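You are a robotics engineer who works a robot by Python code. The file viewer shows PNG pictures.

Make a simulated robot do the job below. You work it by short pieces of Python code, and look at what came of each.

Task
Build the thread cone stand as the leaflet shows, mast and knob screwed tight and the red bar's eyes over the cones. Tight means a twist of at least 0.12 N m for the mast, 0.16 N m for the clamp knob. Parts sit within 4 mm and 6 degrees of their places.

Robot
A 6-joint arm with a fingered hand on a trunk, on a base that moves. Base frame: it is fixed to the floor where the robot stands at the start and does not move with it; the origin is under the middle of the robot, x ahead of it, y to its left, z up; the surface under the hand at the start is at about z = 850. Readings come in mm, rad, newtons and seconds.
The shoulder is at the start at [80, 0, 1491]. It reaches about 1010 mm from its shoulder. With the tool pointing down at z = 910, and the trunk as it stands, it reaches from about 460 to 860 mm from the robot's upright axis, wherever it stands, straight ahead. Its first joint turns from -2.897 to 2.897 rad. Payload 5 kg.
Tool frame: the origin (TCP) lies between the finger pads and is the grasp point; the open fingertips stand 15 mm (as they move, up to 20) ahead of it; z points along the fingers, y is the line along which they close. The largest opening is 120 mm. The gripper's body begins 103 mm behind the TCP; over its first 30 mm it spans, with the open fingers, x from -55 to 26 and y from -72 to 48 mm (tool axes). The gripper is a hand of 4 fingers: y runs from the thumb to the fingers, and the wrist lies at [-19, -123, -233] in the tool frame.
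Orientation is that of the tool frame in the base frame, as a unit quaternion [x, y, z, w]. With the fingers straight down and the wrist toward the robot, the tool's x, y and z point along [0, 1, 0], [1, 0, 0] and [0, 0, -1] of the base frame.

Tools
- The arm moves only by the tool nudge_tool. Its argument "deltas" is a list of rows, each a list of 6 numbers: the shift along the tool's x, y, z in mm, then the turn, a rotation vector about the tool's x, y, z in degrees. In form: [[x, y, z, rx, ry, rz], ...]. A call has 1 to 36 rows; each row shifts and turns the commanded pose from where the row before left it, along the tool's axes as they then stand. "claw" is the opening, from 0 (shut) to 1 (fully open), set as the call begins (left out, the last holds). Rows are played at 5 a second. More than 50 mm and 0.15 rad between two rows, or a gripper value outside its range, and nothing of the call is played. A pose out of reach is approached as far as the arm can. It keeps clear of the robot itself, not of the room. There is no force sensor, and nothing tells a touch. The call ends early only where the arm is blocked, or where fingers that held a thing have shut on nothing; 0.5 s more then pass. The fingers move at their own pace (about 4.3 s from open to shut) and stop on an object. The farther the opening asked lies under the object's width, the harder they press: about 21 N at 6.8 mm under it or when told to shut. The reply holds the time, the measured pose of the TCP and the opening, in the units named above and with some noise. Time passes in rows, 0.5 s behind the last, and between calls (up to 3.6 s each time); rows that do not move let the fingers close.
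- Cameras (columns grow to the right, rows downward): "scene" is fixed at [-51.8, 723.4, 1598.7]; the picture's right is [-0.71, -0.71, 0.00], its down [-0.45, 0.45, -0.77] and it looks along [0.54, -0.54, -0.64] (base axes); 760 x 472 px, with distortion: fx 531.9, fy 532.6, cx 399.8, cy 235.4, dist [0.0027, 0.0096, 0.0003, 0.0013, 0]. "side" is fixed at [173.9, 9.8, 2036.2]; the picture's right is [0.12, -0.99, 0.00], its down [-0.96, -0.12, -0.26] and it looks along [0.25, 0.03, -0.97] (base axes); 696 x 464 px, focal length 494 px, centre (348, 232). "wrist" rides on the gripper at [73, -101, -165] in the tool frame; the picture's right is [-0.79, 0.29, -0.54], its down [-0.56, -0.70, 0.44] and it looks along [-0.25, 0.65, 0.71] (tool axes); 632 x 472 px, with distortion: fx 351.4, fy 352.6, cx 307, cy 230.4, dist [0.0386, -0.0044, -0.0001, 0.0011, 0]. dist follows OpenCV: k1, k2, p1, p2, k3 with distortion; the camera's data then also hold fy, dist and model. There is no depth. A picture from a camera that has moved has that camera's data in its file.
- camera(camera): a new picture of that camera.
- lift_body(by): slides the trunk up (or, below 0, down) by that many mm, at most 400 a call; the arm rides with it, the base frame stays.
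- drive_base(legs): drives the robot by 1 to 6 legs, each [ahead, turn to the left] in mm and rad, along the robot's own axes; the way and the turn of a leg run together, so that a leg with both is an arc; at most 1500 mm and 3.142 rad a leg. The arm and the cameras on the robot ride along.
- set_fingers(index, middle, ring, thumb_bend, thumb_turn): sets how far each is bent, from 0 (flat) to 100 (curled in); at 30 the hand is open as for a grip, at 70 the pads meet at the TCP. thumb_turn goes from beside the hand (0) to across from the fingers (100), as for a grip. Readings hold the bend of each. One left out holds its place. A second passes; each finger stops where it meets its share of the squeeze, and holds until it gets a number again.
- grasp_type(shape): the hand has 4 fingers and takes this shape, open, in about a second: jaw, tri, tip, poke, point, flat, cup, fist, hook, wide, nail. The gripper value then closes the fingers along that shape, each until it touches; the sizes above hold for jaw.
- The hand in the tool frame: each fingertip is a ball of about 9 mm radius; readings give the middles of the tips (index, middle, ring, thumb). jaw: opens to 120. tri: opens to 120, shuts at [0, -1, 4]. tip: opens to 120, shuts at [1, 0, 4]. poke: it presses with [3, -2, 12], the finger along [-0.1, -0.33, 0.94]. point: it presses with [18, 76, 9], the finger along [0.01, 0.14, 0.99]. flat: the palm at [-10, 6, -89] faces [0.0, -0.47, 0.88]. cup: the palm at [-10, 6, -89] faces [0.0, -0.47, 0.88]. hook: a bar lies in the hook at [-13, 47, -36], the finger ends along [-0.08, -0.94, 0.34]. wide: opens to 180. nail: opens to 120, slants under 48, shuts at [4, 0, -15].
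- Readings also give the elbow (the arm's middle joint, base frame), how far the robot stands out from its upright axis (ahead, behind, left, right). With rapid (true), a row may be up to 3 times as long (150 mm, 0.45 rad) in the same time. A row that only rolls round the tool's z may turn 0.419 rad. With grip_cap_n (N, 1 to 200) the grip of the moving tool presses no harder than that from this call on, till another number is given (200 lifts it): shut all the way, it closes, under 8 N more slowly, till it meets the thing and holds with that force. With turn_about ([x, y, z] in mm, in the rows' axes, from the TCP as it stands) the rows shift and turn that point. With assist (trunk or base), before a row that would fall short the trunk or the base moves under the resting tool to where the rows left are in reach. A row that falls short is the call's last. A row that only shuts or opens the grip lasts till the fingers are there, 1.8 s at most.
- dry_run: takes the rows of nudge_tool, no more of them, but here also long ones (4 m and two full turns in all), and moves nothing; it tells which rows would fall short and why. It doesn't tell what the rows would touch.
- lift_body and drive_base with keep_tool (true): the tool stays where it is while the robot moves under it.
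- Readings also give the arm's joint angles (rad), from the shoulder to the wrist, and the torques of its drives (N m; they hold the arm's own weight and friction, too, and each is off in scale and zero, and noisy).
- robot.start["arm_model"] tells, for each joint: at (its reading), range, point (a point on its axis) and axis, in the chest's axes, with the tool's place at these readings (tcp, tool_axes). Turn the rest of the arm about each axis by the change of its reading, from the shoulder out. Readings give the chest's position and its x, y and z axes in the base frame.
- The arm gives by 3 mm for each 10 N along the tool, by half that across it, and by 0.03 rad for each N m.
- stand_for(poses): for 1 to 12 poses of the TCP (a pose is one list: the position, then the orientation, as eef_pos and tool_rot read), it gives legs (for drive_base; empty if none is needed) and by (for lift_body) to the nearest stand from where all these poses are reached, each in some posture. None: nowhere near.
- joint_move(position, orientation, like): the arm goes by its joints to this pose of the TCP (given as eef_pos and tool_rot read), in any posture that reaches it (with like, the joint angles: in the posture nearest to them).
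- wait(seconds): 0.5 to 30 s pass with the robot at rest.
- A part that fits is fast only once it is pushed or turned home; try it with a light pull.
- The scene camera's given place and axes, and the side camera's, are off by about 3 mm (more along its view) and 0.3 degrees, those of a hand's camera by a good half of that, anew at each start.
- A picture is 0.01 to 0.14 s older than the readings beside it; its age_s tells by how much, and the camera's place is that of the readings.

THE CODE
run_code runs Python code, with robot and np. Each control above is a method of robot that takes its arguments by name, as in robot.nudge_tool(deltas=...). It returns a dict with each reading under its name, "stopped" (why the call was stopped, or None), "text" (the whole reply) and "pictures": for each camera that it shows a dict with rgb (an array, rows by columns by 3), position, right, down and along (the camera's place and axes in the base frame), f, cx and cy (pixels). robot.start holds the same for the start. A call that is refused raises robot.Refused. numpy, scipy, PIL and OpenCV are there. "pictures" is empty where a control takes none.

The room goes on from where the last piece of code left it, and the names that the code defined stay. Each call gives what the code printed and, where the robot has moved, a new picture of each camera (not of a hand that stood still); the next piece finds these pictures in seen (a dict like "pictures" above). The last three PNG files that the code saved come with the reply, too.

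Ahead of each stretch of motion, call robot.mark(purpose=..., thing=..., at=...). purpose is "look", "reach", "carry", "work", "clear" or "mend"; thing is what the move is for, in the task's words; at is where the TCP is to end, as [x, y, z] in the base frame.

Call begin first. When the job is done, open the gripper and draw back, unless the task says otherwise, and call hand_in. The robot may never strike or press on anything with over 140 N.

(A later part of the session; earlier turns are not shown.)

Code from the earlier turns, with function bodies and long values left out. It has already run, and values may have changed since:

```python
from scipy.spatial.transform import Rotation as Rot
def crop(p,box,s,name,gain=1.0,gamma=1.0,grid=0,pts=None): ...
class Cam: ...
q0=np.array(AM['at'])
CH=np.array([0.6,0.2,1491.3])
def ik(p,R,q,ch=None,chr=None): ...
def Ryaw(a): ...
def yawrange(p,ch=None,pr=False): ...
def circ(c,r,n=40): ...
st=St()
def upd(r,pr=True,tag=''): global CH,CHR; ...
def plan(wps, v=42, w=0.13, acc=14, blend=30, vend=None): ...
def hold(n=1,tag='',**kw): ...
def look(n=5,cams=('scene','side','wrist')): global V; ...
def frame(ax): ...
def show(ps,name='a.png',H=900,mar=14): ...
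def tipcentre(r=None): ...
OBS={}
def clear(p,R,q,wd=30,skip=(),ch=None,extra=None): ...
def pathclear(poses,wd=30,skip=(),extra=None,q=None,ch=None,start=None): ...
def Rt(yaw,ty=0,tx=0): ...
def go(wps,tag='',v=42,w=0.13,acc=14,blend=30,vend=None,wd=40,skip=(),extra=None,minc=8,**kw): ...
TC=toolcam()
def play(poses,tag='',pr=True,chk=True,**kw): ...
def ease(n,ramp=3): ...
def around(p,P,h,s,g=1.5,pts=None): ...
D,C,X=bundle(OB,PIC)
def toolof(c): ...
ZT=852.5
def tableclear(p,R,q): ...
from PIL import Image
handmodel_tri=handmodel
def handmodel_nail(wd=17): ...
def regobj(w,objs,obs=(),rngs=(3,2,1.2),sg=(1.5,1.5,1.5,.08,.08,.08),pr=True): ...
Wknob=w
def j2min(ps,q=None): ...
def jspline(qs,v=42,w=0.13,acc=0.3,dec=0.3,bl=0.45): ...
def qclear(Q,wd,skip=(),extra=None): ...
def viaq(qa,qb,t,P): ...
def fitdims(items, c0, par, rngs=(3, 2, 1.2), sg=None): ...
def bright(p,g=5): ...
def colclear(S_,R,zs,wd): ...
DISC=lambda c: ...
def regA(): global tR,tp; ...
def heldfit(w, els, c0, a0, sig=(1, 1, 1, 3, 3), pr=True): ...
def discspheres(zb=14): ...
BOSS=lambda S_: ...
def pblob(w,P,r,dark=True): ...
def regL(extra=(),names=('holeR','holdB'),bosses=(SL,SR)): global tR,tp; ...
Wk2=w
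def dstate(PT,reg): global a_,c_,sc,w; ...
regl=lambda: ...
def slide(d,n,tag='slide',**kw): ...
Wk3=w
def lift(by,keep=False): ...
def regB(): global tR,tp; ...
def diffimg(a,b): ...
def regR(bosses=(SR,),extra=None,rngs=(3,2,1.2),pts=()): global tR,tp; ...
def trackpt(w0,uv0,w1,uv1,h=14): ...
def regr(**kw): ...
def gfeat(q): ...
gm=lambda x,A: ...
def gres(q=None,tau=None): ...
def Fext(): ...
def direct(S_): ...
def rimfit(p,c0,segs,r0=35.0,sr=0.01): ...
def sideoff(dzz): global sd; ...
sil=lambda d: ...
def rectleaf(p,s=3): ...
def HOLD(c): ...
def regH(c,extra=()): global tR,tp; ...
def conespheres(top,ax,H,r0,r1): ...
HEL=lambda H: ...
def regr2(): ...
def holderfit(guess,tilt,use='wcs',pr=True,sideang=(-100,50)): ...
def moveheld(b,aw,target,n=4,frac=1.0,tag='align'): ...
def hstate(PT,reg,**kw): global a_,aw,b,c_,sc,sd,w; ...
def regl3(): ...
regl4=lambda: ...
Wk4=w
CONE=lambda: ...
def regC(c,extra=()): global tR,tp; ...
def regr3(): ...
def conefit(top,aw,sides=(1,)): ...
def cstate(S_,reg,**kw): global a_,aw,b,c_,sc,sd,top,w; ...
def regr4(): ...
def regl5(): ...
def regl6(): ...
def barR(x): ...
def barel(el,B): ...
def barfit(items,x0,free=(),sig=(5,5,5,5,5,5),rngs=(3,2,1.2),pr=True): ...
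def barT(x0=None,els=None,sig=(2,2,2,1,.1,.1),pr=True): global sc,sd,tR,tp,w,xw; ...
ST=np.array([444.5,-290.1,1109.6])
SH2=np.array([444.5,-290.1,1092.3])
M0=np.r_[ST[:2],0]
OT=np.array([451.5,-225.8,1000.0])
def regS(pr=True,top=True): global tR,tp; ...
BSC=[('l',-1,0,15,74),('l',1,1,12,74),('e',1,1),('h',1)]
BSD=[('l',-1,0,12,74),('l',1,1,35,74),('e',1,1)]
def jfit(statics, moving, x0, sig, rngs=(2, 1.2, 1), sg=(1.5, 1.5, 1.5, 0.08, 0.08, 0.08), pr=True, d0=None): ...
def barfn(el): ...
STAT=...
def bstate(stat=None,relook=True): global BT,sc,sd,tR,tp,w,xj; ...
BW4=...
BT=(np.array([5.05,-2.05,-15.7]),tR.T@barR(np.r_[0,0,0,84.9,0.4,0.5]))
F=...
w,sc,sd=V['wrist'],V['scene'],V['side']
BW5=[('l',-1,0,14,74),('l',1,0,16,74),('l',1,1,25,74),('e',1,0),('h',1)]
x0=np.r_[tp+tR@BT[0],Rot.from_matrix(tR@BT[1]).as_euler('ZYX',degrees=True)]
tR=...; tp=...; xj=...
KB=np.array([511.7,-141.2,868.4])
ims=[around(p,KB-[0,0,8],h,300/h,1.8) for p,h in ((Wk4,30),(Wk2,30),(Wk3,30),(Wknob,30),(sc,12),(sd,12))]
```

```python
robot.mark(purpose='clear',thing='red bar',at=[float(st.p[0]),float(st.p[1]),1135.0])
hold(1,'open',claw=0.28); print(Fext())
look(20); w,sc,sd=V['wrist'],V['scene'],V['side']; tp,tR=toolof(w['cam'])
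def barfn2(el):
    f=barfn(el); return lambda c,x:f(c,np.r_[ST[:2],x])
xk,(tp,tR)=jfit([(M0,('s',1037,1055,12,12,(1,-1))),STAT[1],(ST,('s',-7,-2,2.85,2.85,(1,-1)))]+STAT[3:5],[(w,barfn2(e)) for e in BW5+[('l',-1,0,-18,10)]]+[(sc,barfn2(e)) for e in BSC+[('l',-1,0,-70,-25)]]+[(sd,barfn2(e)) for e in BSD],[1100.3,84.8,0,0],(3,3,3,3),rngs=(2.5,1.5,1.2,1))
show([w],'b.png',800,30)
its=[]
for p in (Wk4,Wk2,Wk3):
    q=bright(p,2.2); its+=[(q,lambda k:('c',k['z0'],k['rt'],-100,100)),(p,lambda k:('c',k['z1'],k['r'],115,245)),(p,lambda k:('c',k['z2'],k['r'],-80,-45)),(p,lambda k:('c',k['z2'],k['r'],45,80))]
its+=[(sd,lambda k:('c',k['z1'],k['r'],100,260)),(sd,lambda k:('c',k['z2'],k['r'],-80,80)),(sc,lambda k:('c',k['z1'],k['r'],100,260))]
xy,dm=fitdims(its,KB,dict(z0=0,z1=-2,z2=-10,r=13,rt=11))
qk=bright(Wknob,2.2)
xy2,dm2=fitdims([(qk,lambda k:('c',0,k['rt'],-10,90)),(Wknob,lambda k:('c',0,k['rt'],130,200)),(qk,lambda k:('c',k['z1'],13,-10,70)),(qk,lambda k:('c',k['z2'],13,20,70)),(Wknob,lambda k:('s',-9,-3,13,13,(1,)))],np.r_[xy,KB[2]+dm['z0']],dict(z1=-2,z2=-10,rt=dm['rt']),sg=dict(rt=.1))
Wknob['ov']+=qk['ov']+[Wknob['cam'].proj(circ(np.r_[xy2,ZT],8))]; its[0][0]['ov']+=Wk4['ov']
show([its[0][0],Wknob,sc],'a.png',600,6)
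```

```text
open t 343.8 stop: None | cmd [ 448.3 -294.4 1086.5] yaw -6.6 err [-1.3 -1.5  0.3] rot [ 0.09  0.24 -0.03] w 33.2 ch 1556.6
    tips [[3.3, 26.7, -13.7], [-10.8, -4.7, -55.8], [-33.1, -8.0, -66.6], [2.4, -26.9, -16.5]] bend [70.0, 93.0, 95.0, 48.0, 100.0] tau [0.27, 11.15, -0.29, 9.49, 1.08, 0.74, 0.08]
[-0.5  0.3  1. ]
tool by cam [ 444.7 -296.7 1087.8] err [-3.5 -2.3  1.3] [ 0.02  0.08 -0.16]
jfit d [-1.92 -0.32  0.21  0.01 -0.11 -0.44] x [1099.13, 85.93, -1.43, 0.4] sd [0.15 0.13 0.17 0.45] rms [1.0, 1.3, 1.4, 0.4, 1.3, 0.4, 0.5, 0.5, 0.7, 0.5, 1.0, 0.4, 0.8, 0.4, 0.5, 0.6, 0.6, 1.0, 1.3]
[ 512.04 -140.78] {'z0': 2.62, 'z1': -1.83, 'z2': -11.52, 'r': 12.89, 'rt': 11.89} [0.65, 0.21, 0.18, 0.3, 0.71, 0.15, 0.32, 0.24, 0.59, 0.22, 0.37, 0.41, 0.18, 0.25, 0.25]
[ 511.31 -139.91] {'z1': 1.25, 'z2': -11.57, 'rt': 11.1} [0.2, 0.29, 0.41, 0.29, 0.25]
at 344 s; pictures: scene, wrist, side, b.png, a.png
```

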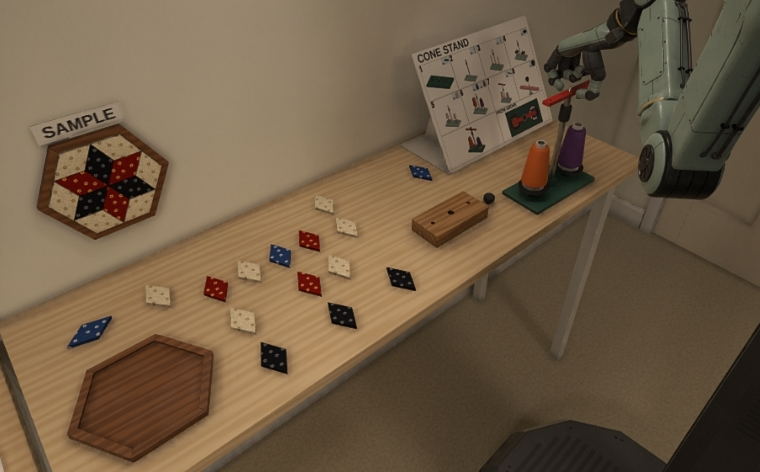

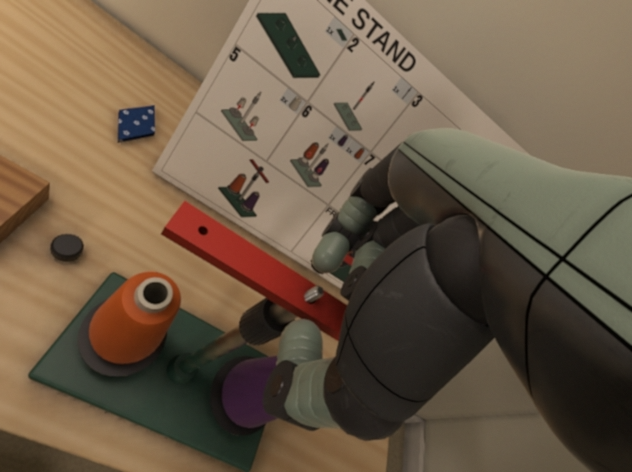

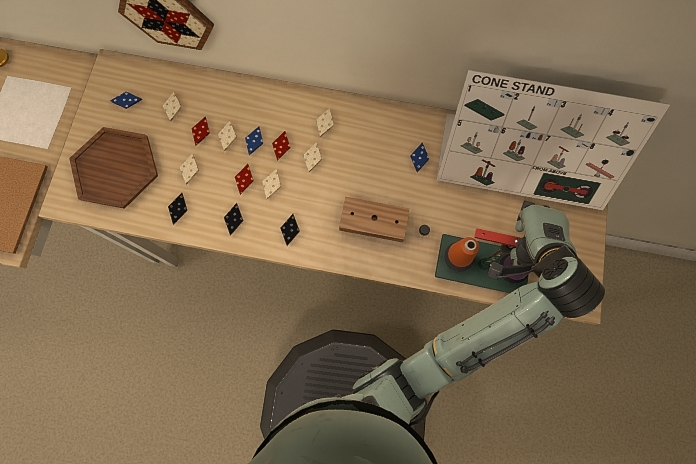

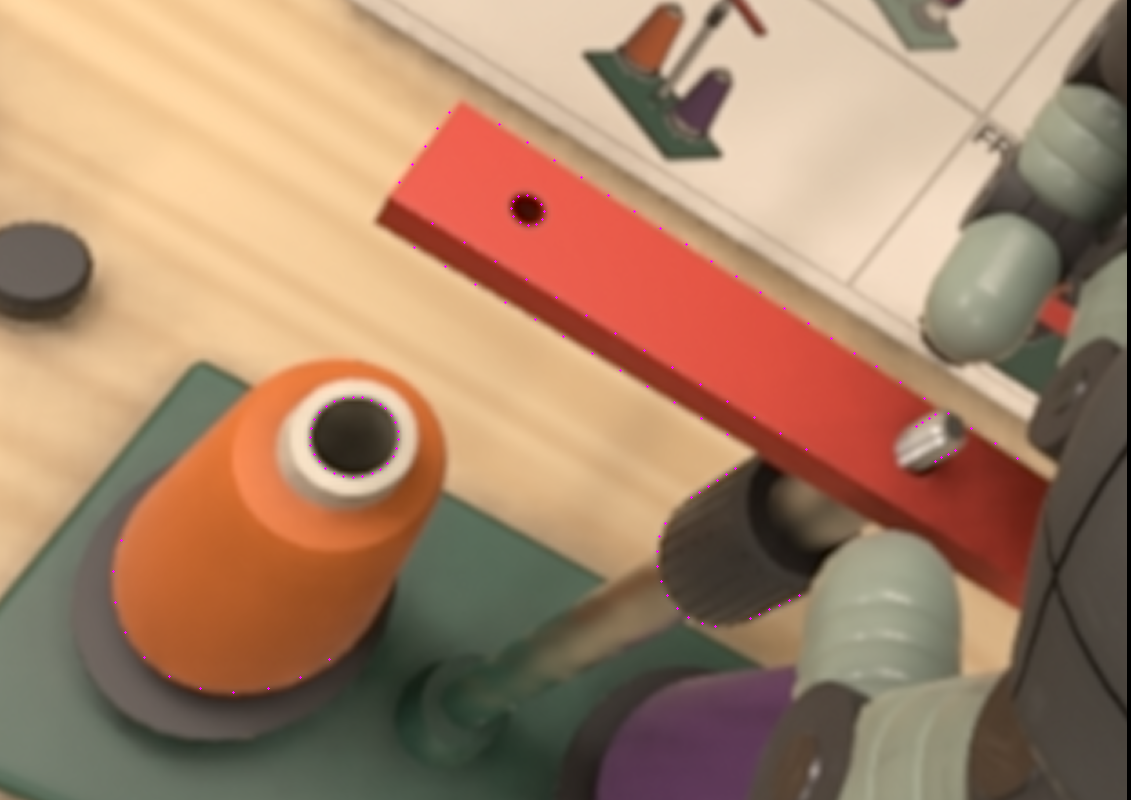

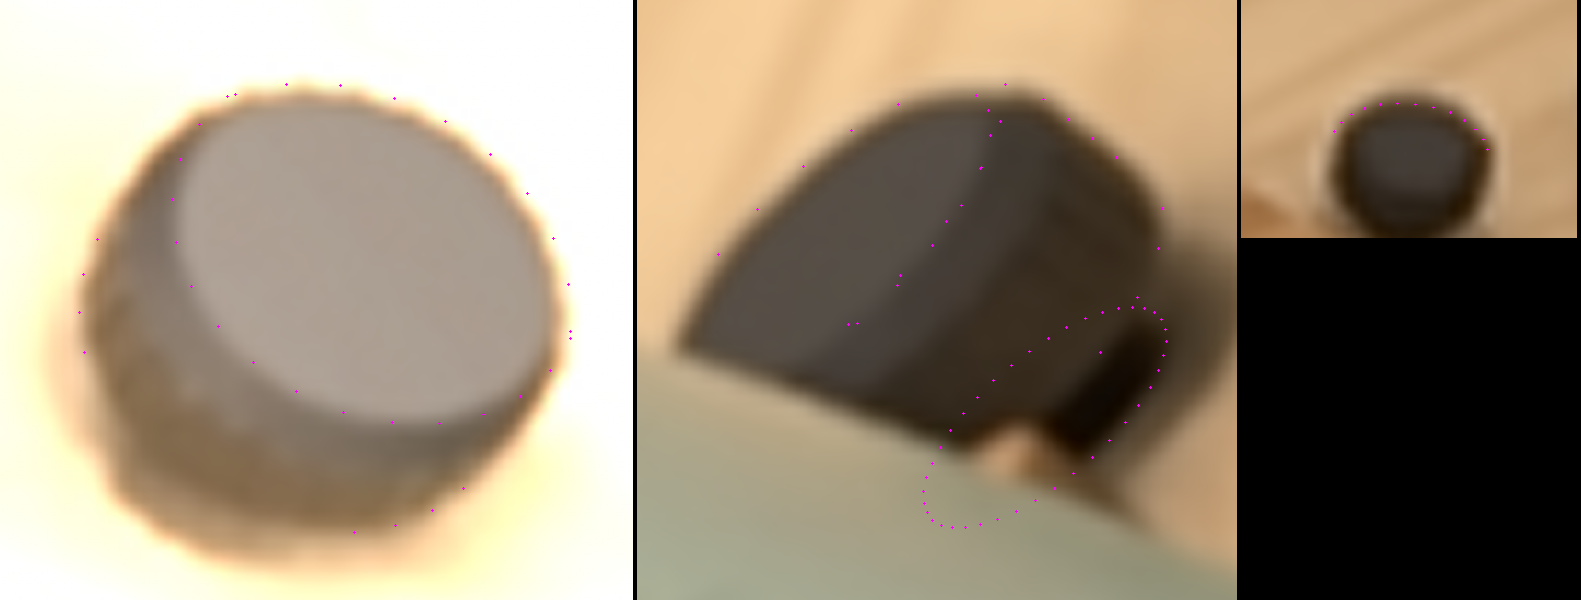

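```python
KB=np.array([511.9,-140.8,871.0])
ub=np.array([np.cos(np.radians(85)),np.sin(np.radians(85))])
OBS['bar']=[(ST[0]+s*ub[0],ST[1]+s*ub[1],1092,1100.3,10) for s in np.arange(-72,73,6)]
handmodel=handmodel_tri
for y in range(-60,21,10):
    p=KB+[0,0,-2.5]; R=Rt(y); q,e=ik(p,R,q0); c=clear(p,R,q,42,('knob',)); print(y,{k:round(v) for k,v in c.items() if v<45},q[1].round(2),tableclear(p,R,q))
for z in (1116,1126): print(z,yawrange(np.r_[ST[:2],z]))
for y in (35,30,25,-95,-100,-105,-110,-115):
    q=ik(np.r_[ST[:2],1122],Rt(-30),q0)[0]
    for a in np.linspace(-30,y,8): q,e=ik(np.r_[ST[:2]+[3,0],1124],Rt(a),q)
    print(y,q.round(2),round(e,1))
```

```text
-60 {'block': 0, 'pin1': 43, 'disc1': 29, 'hold1': 32, 'orange': 19} -0.05 (35, [0.0, -31.0, -31.0], 29)
-50 {'block': 3, 'disc1': 31, 'hold1': 36, 'orange': 25} -0.08 (35, [-0.0, -31.0, -31.0], 32)
-40 {'block': 8, 'disc1': 35, 'hold1': 41, 'orange': 29} -0.11 (35, [0.0, -31.0, -31.0], 35)
-30 {'block': 14, 'disc1': 40, 'hold1': 43, 'orange': 27} -0.12 (35, [0.0, -31.0, -31.0], 40)
-20 {'block': 21, 'disc1': 44, 'hold1': 43, 'orange': 23} -0.11 (35, [0.0, -31.0, -31.0], 45)
-10 {'block': 24, 'hold1': 44, 'orange': 17, 'bar': 34} -0.1 (35, [0.0, -31.0, -31.0], 47)
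0 {'block': 18, 'pin1': 42, 'disc1': 40, 'orange': 10, 'bar': 19} -0.07 (35, [0.0, -31.0, -31.0], 44)
10 {'block': 12, 'pin1': 35, 'disc1': 34, 'hold1': 40, 'orange': 3, 'bar': 2} -0.04 (35, [-0.0, -31.0, -31.0], 40)
20 {'mast': 40, 'block': 5, 'pin1': 29, 'disc1': 28, 'hold1': 32, 'orange': -3, 'bar': -15} 0.01 (35, [-0.0, -31.0, -31.0], 37)
1116 [30, -100]
1126 [25, -100]
35 [ 0.93  0.34  0.    1.87  0.75 -2.01 -1.13] 15.3
30 [ 0.94  0.32  0.    1.91  0.72 -2.01 -1.07] 3.2
25 [ 0.94  0.29  0.    1.94  0.7  -1.98 -1.  ] 0.0
-95 [ 0.43  0.18  0.    2.1  -0.66 -1.95  0.87] 0.0
-100 [ 0.42  0.21  0.    2.07 -0.69 -1.99  0.94] 0.0
-105 [ 0.41  0.23  0.    2.04 -0.73 -2.01  1.01] 7.8
-110 [ 0.4   0.25  0.    2.01 -0.76 -2.01  1.08] 21.7
-115 [ 0.4   0.27  0.    1.98 -0.78 -2.01  1.14] 36.0
at 344 s; pictures: none, as the robot has not moved
```

```python
for dx in (0,60,100,140,170,200,230,260):
    ch=CH+[-dx,0,0]
    def yr(p):
        out=[]; qs,e=ik(p,Ryaw(-25),q0,ch)
        if e>.5: return None
        for sg in (1,-1):
            q=qs; last=-25
            for a in range(5,300,5):
                q,e=ik(p,Ryaw(-25+sg*a),q,ch)
                if e>.5: break
                last=-25+sg*a; ql=q
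            out.append((last,ql.round(1).tolist()))
        return out
    q,e=ik(KB,Rt(-20),q0,ch)
    print(dx,yr(np.r_[ST[:2],1124]),'knob',round(e,1),q[[1,3]].round(2))
```

```text
0 [(25, [0.9, 0.3, 0.0, 1.9, 0.7, -2.0, -1.0]), (-100, [0.4, 0.2, 0.0, 2.1, -0.7, -2.0, 0.9])] knob 0.0 [-0.12  1.67]
60 [(40, [0.8, 0.4, 0.0, 1.7, 0.7, -2.0, -1.2]), (-100, [0.4, 0.3, 0.0, 1.9, -0.7, -2.0, 1.0])] knob 0.0 [0.02 1.52]
100 [(50, [0.8, 0.6, 0.0, 1.5, 0.7, -2.0, -1.3]), (-105, [0.3, 0.4, 0.0, 1.7, -0.7, -2.0, 1.1])] knob 0.0 [0.12 1.41]
140 [(60, [0.7, 0.7, 0.0, 1.3, 0.7, -2.0, -1.5]), (-110, [0.3, 0.5, 0.0, 1.6, -0.7, -2.0, 1.3])] knob 0.0 [0.23 1.27]
170 [(70, [0.7, 0.8, 0.0, 1.1, 0.7, -2.0, -1.7]), (-115, [0.3, 0.6, 0.0, 1.4, -0.7, -2.0, 1.4])] knob 0.0 [0.31 1.15]
200 [(95, [0.6, 1.1, 0.0, 0.3, 0.5, -1.9, -2.2]), (-120, [0.3, 0.7, 0.0, 1.2, -0.7, -2.0, 1.5])] knob 0.0 [0.4  1.01]
230 [(80, [0.6, 1.2, 0.0, 0.3, 0.6, -1.8, -2.0]), (-150, [0.3, 1.2, 0.0, 0.3, -0.5, -1.9, 2.3])] knob 0.0 [0.5  0.84]
260 [(65, [0.6, 1.1, 0.0, 0.5, 0.6, -1.7, -1.7]), (-135, [0.3, 1.2, 0.0, 0.3, -0.6, -1.8, 2.1])] knob 0.0 [0.64 0.6 ]
at 344 s; pictures: none, as the robot has not moved
```

```python
RK=Rt(-20); KT=np.array([0.2,-1.3,-2.8]); gK=KB-RK@KT
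p0=st.p.copy(); up=np.array([p0[0]+4,p0[1]+6,1136.])
wp2=[((520,-175,1128),Rt(-18),50),(np.r_[gK[:2]+[3,2],1000],RK,40),(gK+[3,1.5,40],RK)]
sp,sR=st.p.copy(),st.R.copy(); st.p=up; ps=plan(wp2,v=32,acc=10,vend=8); c1=pathclear(ps[:5],120,start=(up,sR)); c2=pathclear(ps,75,start=(up,sR)); c3=pathclear(ps,42,start=(up,sR)); st.p=sp
print(len(ps),c1,c2,c3)
for i,(p,R) in enumerate(ps):
    wd=max(42,118-28*(0.2*(i+1)+0.1)); q,e=ik(p,R,q0); c=clear(p,R,q,wd); n=min(c,key=c.get); print(i,p.round(0),round(wd),n,round(c[n]),q[1].round(2))
```

```text
14 {'ikerr': 0.0, 'mast': 46.8, 'bar': 22.7, 'jm': 0.21} {'ikerr': 0.0, 'mast': 27.7, 'block': 25.5, 'knob': 34.7, 'pin1': 58.9, 'disc1': 60.1, 'hold1': 52.5, 'orange': 38.8, 'bar': 16.8, 'jm': 0.21} {'ikerr': 0.0, 'mast': 15.6, 'block': 27.9, 'knob': 25.8, 'pin1': 58.9, 'disc1': 59.1, 'hold1': 52.5, 'orange': 38.8, 'bar': 17.3, 'jm': 0.21}
0 [ 456. -282. 1136.] 110 bar 43 0.17
1 [ 464. -268. 1135.] 104 bar 35 0.16
2 [ 478. -245. 1133.] 98 bar 24 0.13
3 [ 495. -218. 1131.] 93 bar 18 0.11
4 [ 509. -191. 1124.] 87 bar 28 0.09
5 [ 518. -170. 1101.] 82 bar 47 0.05
6 [ 518. -159. 1072.] 76 bar 48 0.0
7 [ 517. -151. 1041.] 70 bar 41 -0.04
8 [ 517. -144. 1010.] 65 bar 41 -0.08
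9 [ 516. -140.  978.] 59 bar 32 -0.1
10 [ 516. -140.  949.] 54 bar 33 -0.11
11 [ 516. -140.  927.] 48 bar 35 -0.11
12 [ 516. -140.  914.] 42 block 31 -0.11
13 [ 516. -140.  908.] 42 knob 26 -0.11
at 344 s; pictures: none, as the robot has not moved
```

```python
handmodel=handmodel_nail
up=np.array([p0[0]+1,p0[1]+4,1143.])
play([(p0+(up-p0)*[t*t,t*t,t],st.R) for t in ease(4,2)],'up',pr=False)
robot.mark(purpose='reach',thing='clamp knob',at=[float(v) for v in gK])
upd(robot.grasp_type(shape='tri'),True,'tri'); handmodel=handmodel_tri
go([((527,-168,1138),Rt(-18),50),(np.r_[gK[:2]+[5,3],1000],RK,40),(gK+[3,1.5,40],RK)],'over knob',wd=70,v=34,acc=10,vend=8,claw=0.35)
look(20); w,sc,sd=V['wrist'],V['scene'],V['side']; print(Fext())
Image.fromarray(np.hstack([around(w,KB-[0,0,8],50,7,1.8),around(sc,ST,44,8)])).save('a.png')
```

```text
tri t 345.9 stop: None | cmd [ 449.3 -290.4 1143. ] yaw -6.6 err [-1.3  0.1 -0.8] rot [ 0.09  0.24 -0.03] w 112.9 ch 1556.6
    tips [[8.9, 67.5, 3.8], [-11.6, 60.8, 4.9], [-32.7, -8.5, -65.2], [0.6, -67.0, 3.4]] bend [31.0, 35.0, 95.0, 32.0, 97.0] tau [0.36, 11.67, -0.1, 8.94, 1.09, 0.8, 0.11]
clearance {'ikerr': 0.0, 'mast': 30.8, 'block': 25.5, 'knob': 33.1, 'pin1': 58.9, 'disc1': 59.8, 'hold1': 52.5, 'orange': 38.8, 'bar': 25.5, 'jm': 0.18} 15 rows
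over knob t 349.5 stop: None | cmd [ 516.1 -139.9  908.2] yaw -20.0 err [ 0.2 -1.2 -1.5] rot [ 0.03  0.16 -0.11] w 41.6 ch 1556.6
    tips [[10.6, 30.3, 4.0], [-12.2, 30.2, 5.2], [-32.7, -8.5, -65.2], [-0.5, -31.0, 3.2]] bend [56.0, 56.0, 95.0, 57.0, 100.0] tau [0.02, 8.38, 0.09, 10.59, 0.03, 1.03, 0.13]
tool by cam [ 515.  -140.7  906.9] err [-1.1 -0.7 -1.3] [0.12 0.11 0.03]
[-1.2  0.2  1.5]
Traceback (most recent call last):
  File "code218", line 8, in <module>
    Image.fromarray(np.hstack([around(w,KB-[0,0,8],50,7,1.8),around(sc,ST,44,8)])).save('a.png')
                    ~~~~~~~~~^^^^^^^^^^^^^^^^^^^^^^^^^^^^^^^^^^^^^^^^^^^^^^^^^^^^
ValueError: all the input array dimensions except for the concatenation axis must match exactly, but along dimension 0, the array at index 0 has size 700 and the array at index 1 has size 704
at 349 s; pictures: scene, wrist, side
```

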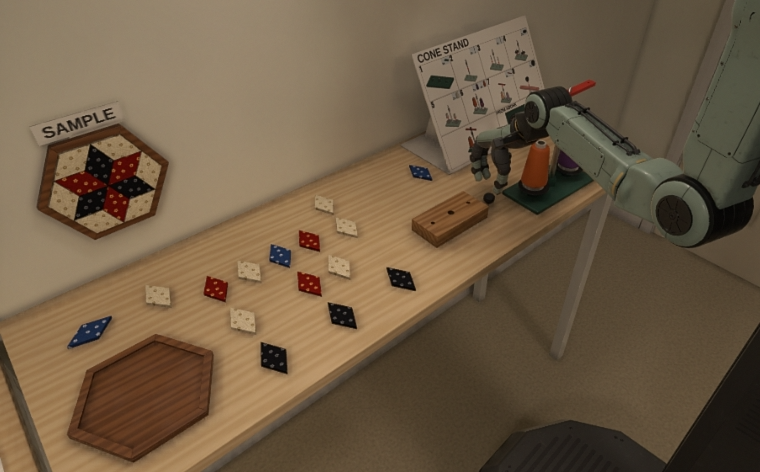

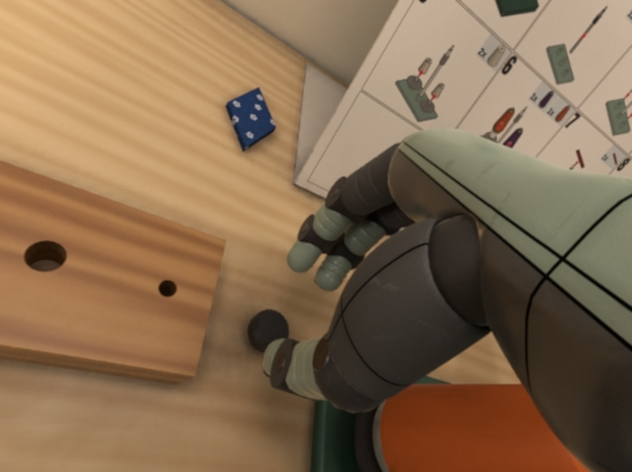

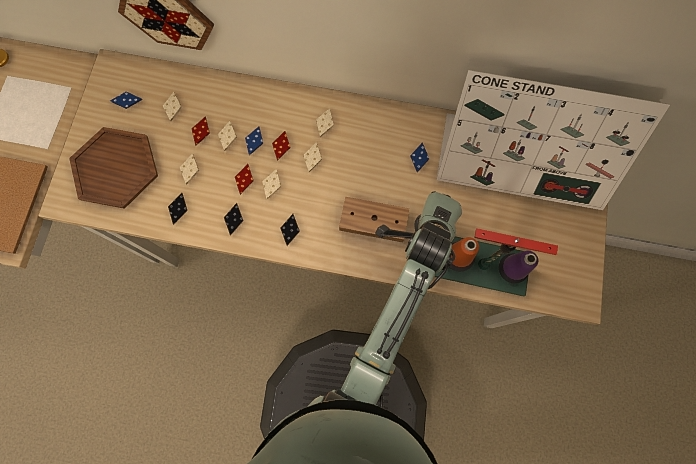

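```python
def baryaw(sd,els=None,y0=85,pr=True):
    els=els or [('l',-1,0,-74,74),('l',1,1,35,74),('l',1,1,-74,-45),('e',1,1),('e',-1,0)]
    x=barfit([(sd,e) for e in els],np.r_[ST[:2],1100.2,y0,0,0],sig=(.5,.5,.1,10,.01,.01),rngs=(4,2,1.5),pr=pr); return x
xs=baryaw(sd); SD0=sd; show([sd],'b.png',500,25)
KEL=[('c',0,10.9,-100,30),('c',-3,13,115,245),('c',-12.5,13,-80,-30)]
tp,tR=regobj(w,[(KB,e) for e in KEL[1:]]+[(OT,('s',-91.5,-40,29,23.3,(-1,)))],[pblob(w,X['holeR'],4.7)],rngs=(4,2,1.2)); print(tR.T@(KB-tp))
pts=np.vstack([w['cam'].proj(circ(KB+[0,0,z],r,36)) for z,r in ((0,10.9),(-3,13),(-12.5,13))])
tips=np.array(st.r['fingertips'])[[0,1,3]]@tR.T+tp
Image.fromarray(np.hstack([around(w,KB-[0,0,8],35,10,2.5,pts),around(sc,KB+[0,0,15],25,14,1.5,np.vstack([sc['cam'].proj(tips)]+[sc['cam'].proj(circ(KB+[0,0,z],r,36)) for z,r in ((0,10.9),(-12.5,13),(-18.5,7.5))]))])).save('a.png')
```

```text
bar [442.97, -290.49, 1100.2, 84.43, -0.0, 0.0] sd [0.13, 0.24, 0.1, 0.14, 0.01, 0.01] rms [0.12, 0.33, 0.09, 0.09, 0.08]
reg [ 0.64 -0.99 -5.63  0.01  0.02  0.02] rms [0.64, 0.63, 0.51] [[0.0, 0.2]] tool-cmd [-3.   1.3  1.6]
[-2.4541702  -0.25661888 38.76964325]
at 349 s; pictures: b.png, a.png
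```

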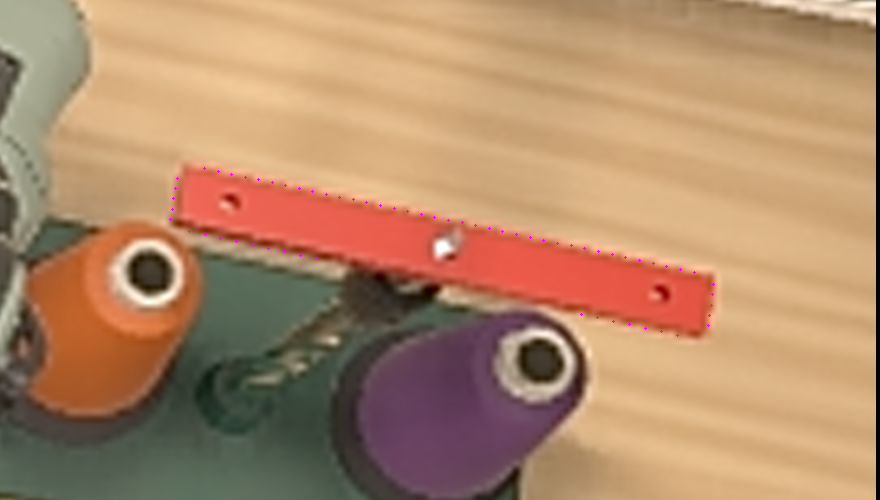

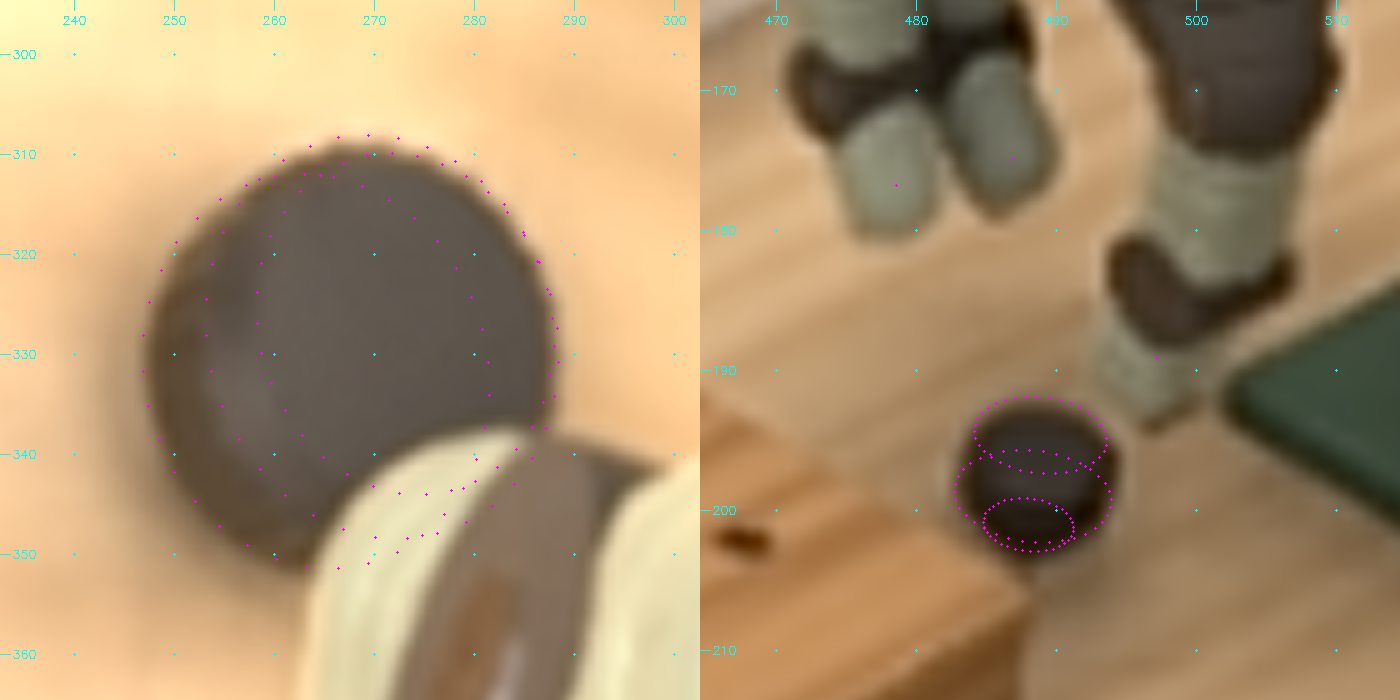

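```python
KB=np.array([511.9,-140.9,868.5])
KEL=[('c',0,11,-100,10),('c',-2,13,115,245),('c',-10,13,-80,40)]
print(X['hole2'],X['holeR'],X['leafBL'])
w['cam']=Cam(w,D['wrist']); 
for n,r in (('holeR',4.7),): print(n,w['cam'].proj(X[n]),pblob(w,X[n],r)[1])
tp,tR=regobj(w,[(KB,e) for e in KEL[1:]]+[(OT,('s',-91.5,-40,29,23.3,(-1,))),(OT,('c',-100.4,29.1,-50,50))],[pblob(w,X['holeR'],4.7)],rngs=(4,2,1.2),sg=(1,1,1,.08,.08,.08)); print(tR.T@(KB-tp))
pts=np.vstack([w['cam'].proj(circ(KB+[0,0,z],r,36)) for z,r in ((0,11),(-2,13),(-10,13))])
tips=np.array(st.r['fingertips'])[[0,1,3]]@tR.T+tp
def sph(c,P,r): 
    d=P-c.t; d/=np.linalg.norm(d); _,a,b=frame(d); t=np.linspace(0,6.28,20); return c.proj(P+r*(np.cos(t)[:,None]*a+np.sin(t)[:,None]*b))
Image.fromarray(np.hstack([around(w,KB-[0,0,8],35,10,2.5,pts),around(sc,KB+[0,0,15],25,14,1.5,np.vstack([sph(sc['cam'],t,8.5) for t in tips]+[sc['cam'].proj(circ(KB+[0,0,z],r,36)) for z,r in ((0,11),(-10,13),(-16,7.5))]))])).save('a.png')
```

```text
[526.0455664   39.75705958 882.72816149] [518.61862273 -69.34101686 882.2       ] [ 650.18580943 -161.81717744  854.28536329]
holeR [164.23754939 287.86126249] (np.float64(167.141397305698), np.float64(287.9213739408804))
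reg [ 0.06 -0.47 -3.9   0.01  0.04  0.11] rms [0.27, 0.62, 0.45, 0.15] [[-0.2, -0.1]] tool-cmd [-2.5  0.8 -0.2]
[-2.31037234 -0.82041719 39.49011372]
at 349 s; pictures: a.png
```

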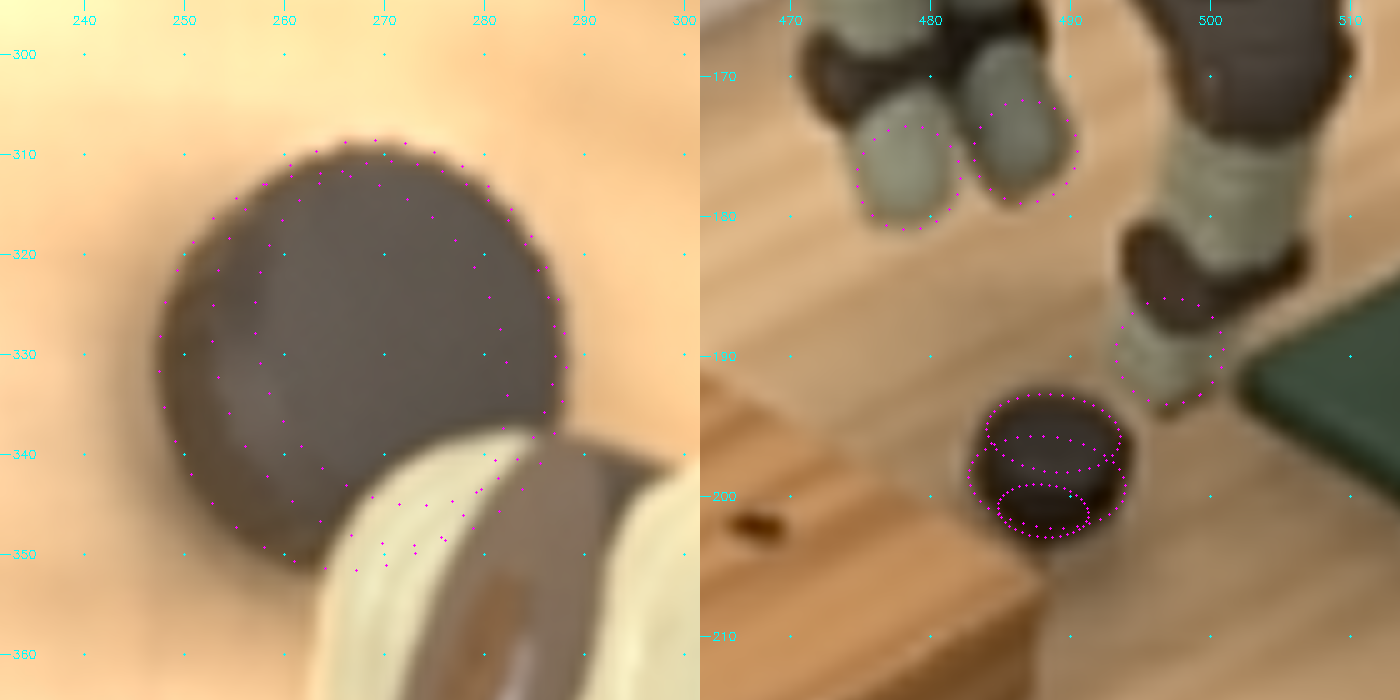

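```python
KT=np.array([-0.2,-1.5,-1.8]); d=KB-tR@KT-tp; print(d); p0=st.p.copy()
play([(p0+d*[min(1,t*1.8),min(1,t*1.8),t],st.R) for t in ease(5,2)],'down',pr=False); print(Fext())
look(20); w,sc,sd=V['wrist'],V['scene'],V['side']
def regK():
    global tp,tR
    tp,tR=regobj(w,[(KB,e) for e in KEL[1:]]+[(OT,('s',-91.5,-40,29,23.3,(-1,))),(OT,('c',-100.4,29.1,-30,50))],[pblob(w,X['holeR'],4.7)],rngs=(4,2,1.2),sg=(1.5,1.5,1.5,.08,.08,.08)); print(tR.T@(KB-tp))
    pts=np.vstack([w['cam'].proj(circ(KB+[0,0,z],r,36)) for z,r in ((0,11),(-2,13),(-10,13))])
    tips=np.array(st.r['fingertips'])[[0,1,3]]@tR.T+tp
    Image.fromarray(np.hstack([around(w,KB-[0,0,8],50,7,2.5,pts),around(sc,KB+[0,0,5],25,14,1.5,np.vstack([sph(sc['cam'],t,8.5) for t in tips]+[sc['cam'].proj(circ(KB+[0,0,z],r,36)) for z,r in ((0,11),(-10,13))]))])).save('a.png')
regK()
```

```text
[ -0.14713332  -2.09467088 -41.29624318]
[0.  0.3 0.5]
tool by cam [ 511.8 -144.4  866.4] err [-4.1 -2.4 -0.5] [ 0.11  0.19 -0.02]
reg [-0.22 -1.68 -1.86  0.01  0.01  0.03] rms [0.59, 0.47, 0.25, 0.27] [[0.0, -0.0]] tool-cmd [-3.4 -1.2 -0.5]
[ 1.96904855 -1.39053166 -2.08582805]
at 351 s; pictures: scene, wrist, side, a.png
```

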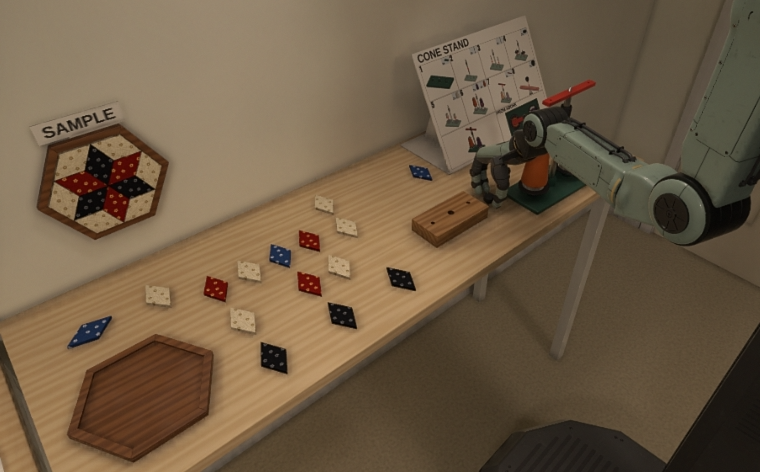

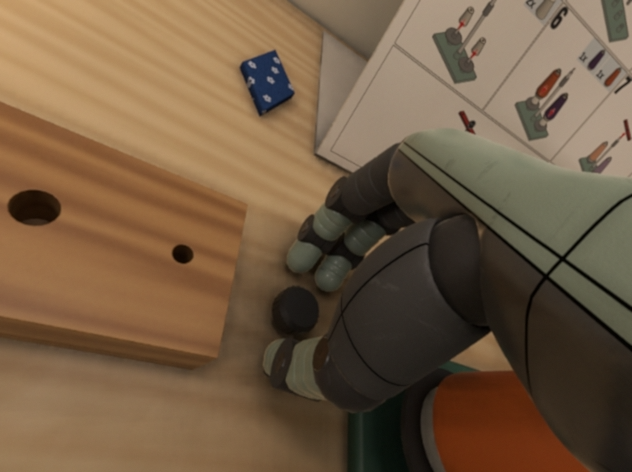

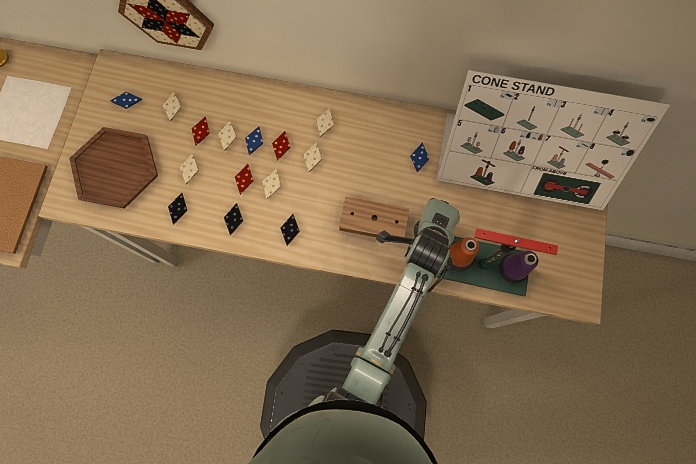

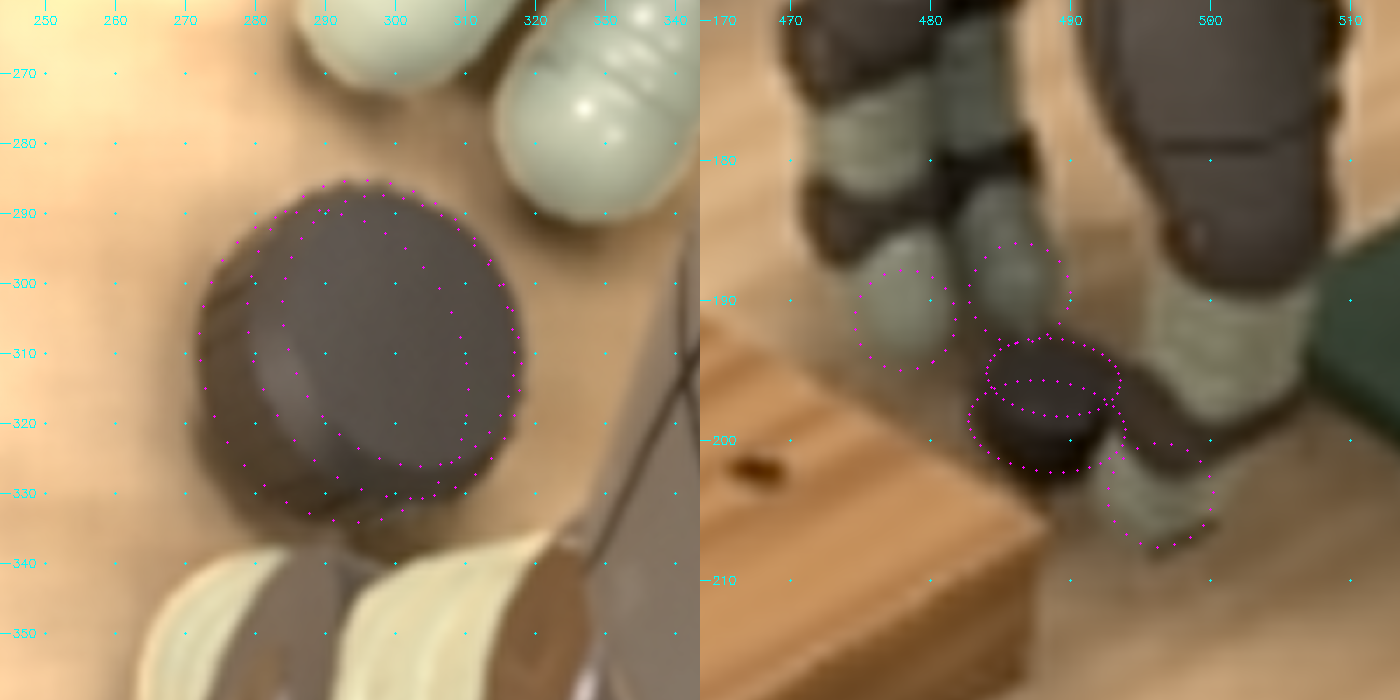

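```python
d=tR@np.array([1.6,0,0.6]); play([(st.p+d,st.R)]*5,'shut',claw=0,grip_cap_n=7); print(Fext(),tipcentre())
look(20); w,sc,sd=V['wrist'],V['scene'],V['side']
tp,tR=regobj(w,[(OT,('s',-91.5,-40,29,23.3,(-1,))),(OT,('c',-100.4,29.1,-30,50))],[pblob(w,X['holeR'],4.7)],rngs=(4,2,1.2))
Image.fromarray(around(w,KB-[0,0,8],50,10,2.5,np.vstack([w['cam'].proj(circ(KB+[0,0,z],r,36)) for z,r in ((0,11),(-2,13),(-10,13))]))).save('a.png'); print(tR.T@(KB-tp)); Wkg=w
```

```text
shut t 352.4 stop: None | cmd [ 516.5 -140.5  866.3] yaw -20.0 err [-2.2 -2.  -0.7] rot [ 0.03  0.16 -0.11] w 22.5 ch 1556.6
    tips [[11.2, 20.4, 4.1], [-12.1, 17.0, 2.9], [-32.5, -8.0, -65.8], [0.3, -18.2, 2.9]] bend [63.0, 65.0, 95.0, 62.0, 100.0] tau [0.27, 7.84, -0.24, 10.7, 0.15, 1.06, 0.1]
[-0.4 -0.   0.8] (array([2. , 2.2]), np.float64(20.4))
tool by cam [ 512.9 -142.8  864.8] err [-3.6 -2.3 -1.5] [0.05 0.15 0.09]
reg [ 0.66 -1.52 -2.22 -0.01  0.02  0.09] rms [0.26, 0.27] [[0.1, -0.3]] tool-cmd [-3.3 -1.7 -0.8]
[ 0.77649032 -1.65958821 -2.97247698]
at 352 s; pictures: scene, wrist, side, a.png
```

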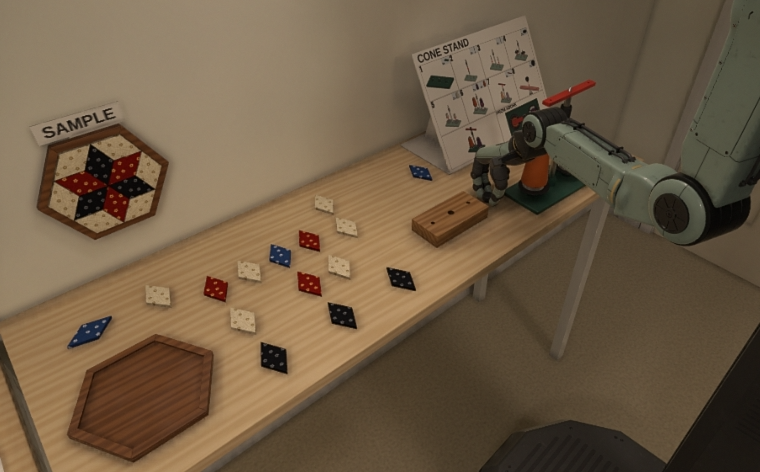

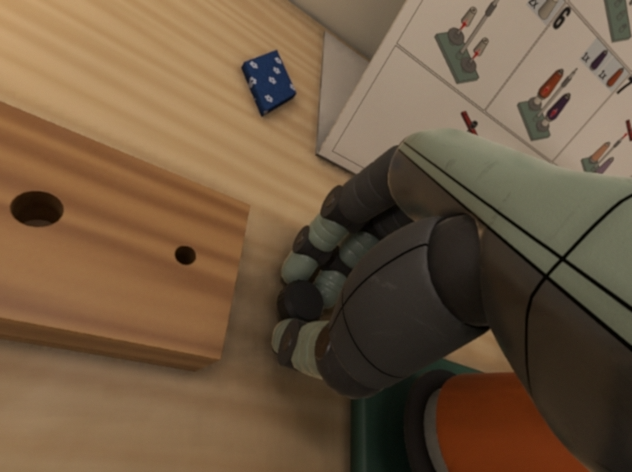

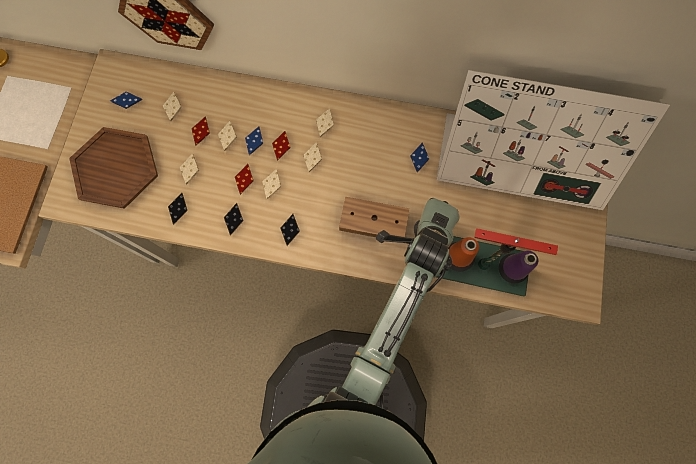

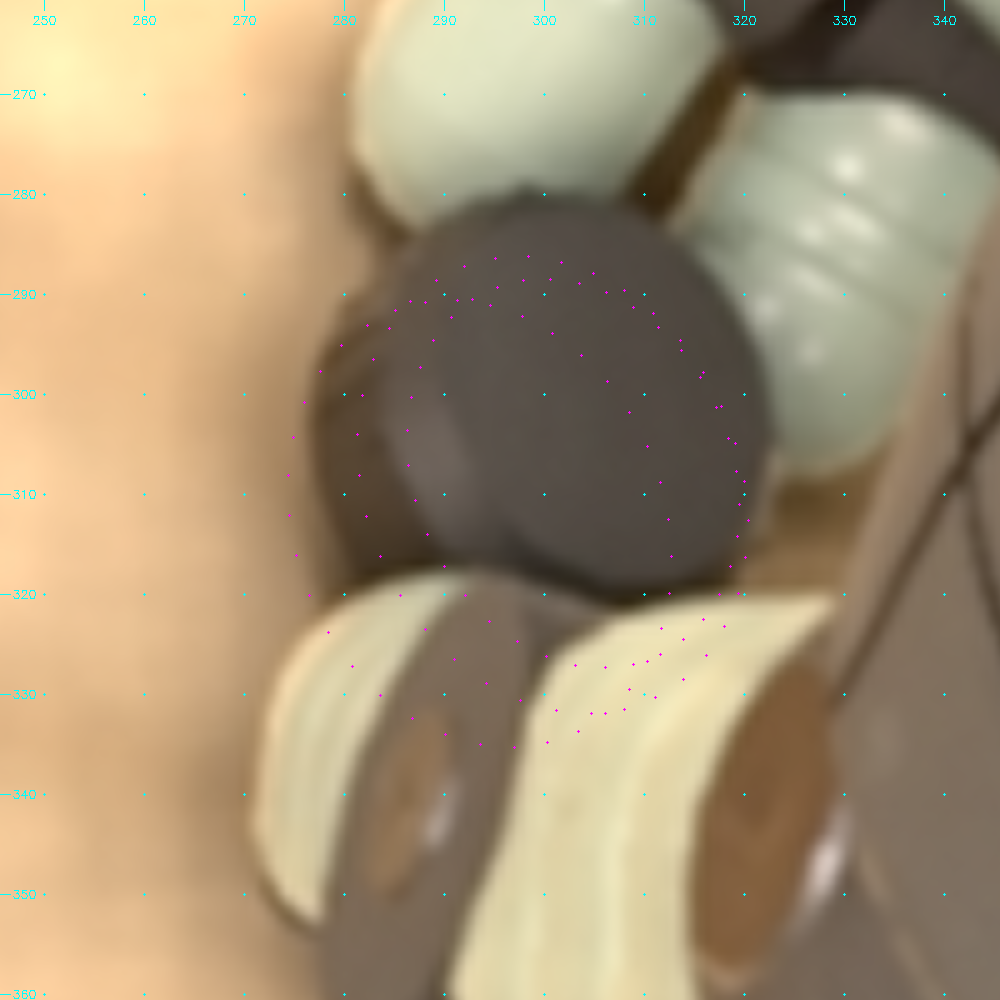

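```python
KH=[(6,('c',0,11,-70,30)),(2,('c',-1.0,12.2,165,215)),(2,('c',-2,13,235,265)),(2,('c',-10,13,-85,-25)),(6,('c',-2,13,-60,0))]
def kheld(w,c0,a0,sig=(2,2,1,6,6)):
    c,a=heldfit(w,KH,c0,a0,sig=sig); print('top',c.round(2),'axis',np.degrees(a[:2]).round(1))
    P=[TC.proj(c+a*z+r*(np.cos(t)*frame(a)[1]+np.sin(t)*frame(a)[2])) for z,r in ((0,11),(-2,13),(-10,13)) for t in np.linspace(0,6.28,36)]
    crop(w,(260,265,340,335),14,'a.png',3,.8,10,np.array(P)); return c,a
c_,a_=kheld(w,np.array([0.8,2.5,-3.0]),np.array([0,0,-1.]))
```

```text
fit [ 1.83 -2.59  4.84  2.37 -1.24] sd [0.69 1.17 1.83 1.27 1.18] rms px [0.44, 0.31, 0.19, 0.61, 0.46]
top [ 1.83  2.59 -4.84] axis [2.4 1.2]
at 352 s; pictures: a.png
```

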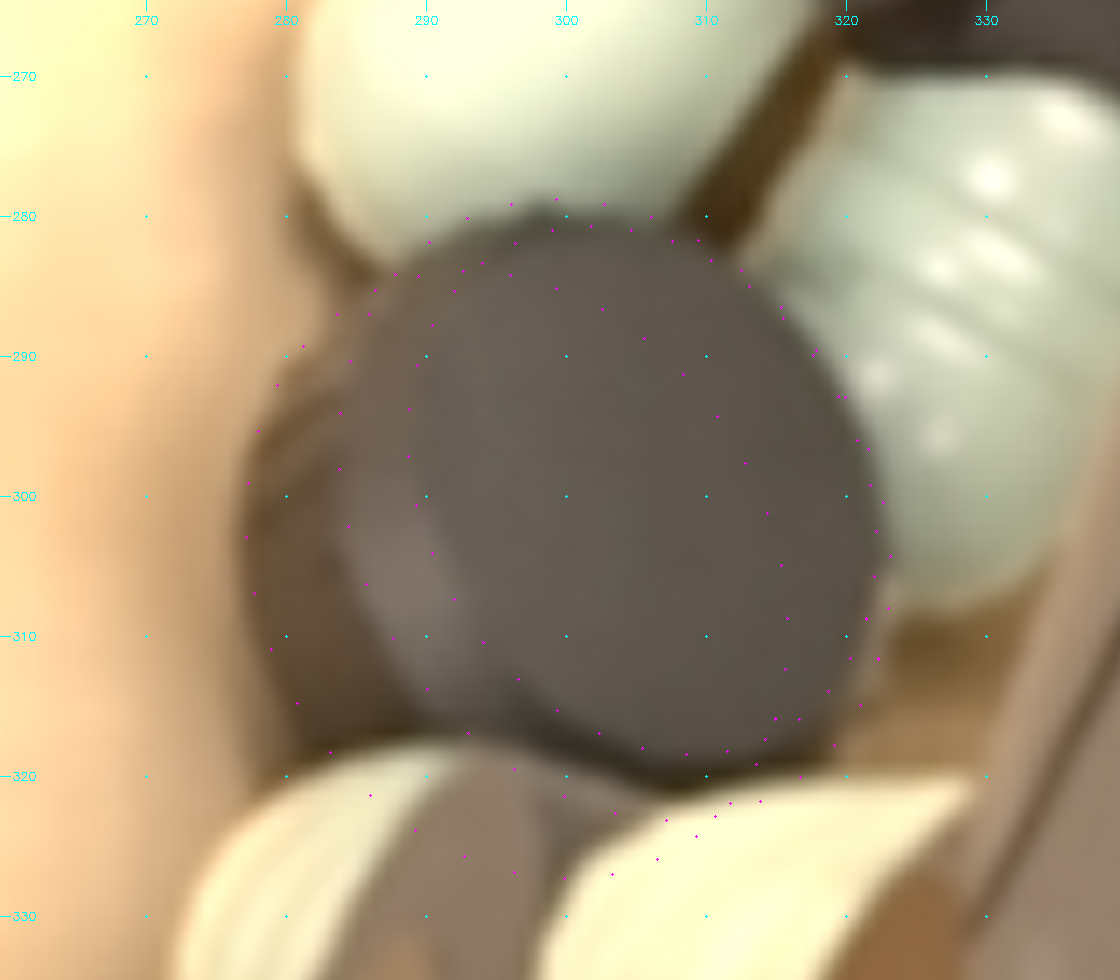

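```python
robot.mark(purpose='carry',thing='clamp knob',at=[float(ST[0]),float(ST[1]),1121.0])
p0=st.p.copy()
play([(p0+[0,0,z],st.R) for z in (0.6,2.5,7,14)],'lift'); print(Fext(),tipcentre())
look(20); w,sc,sd=V['wrist'],V['scene'],V['side']
c_,a_=kheld(w,np.r_[tipcentre()[0],-4.0],np.array([0,0,-1.]))
Image.fromarray(around(sc,KB+[0,0,10],25,14,1.8)).save('b.png')
```

```text
lift t 353.6 stop: None | cmd [ 516.5 -140.5  880.3] yaw -20.0 err [-1.7 -0.8  0.9] rot [ 0.03  0.16 -0.11] w 20.1 ch 1556.6
    tips [[10.6, 18.9, 4.6], [-11.0, 17.1, 4.5], [-33.2, -6.7, -77.3], [0.3, -17.6, 3.0]] bend [63.0, 65.0, 100.0, 63.0, 100.0] tau [0.58, 8.45, 0.08, 11.05, 0.32, 0.92, 0.06]
[ 0.3 -0.2 -0.7] (array([1.1, 1.9]), np.float64(19.5))
tool by cam [ 513.3 -142.1  881.2] err [-3.2 -1.5  0.9] [ 0.1   0.05 -0.01]
fit [ 2.03 -1.4   6.14 -0.24  0.18] sd [0.72 1.22 1.88 1.11 1.46] rms px [0.73, 0.26, 0.15, 0.48, 1.03]
top [ 2.03  1.4  -6.14] axis [-0.2 -0.2]
at 354 s; pictures: scene, wrist, side, a.png, b.png
```

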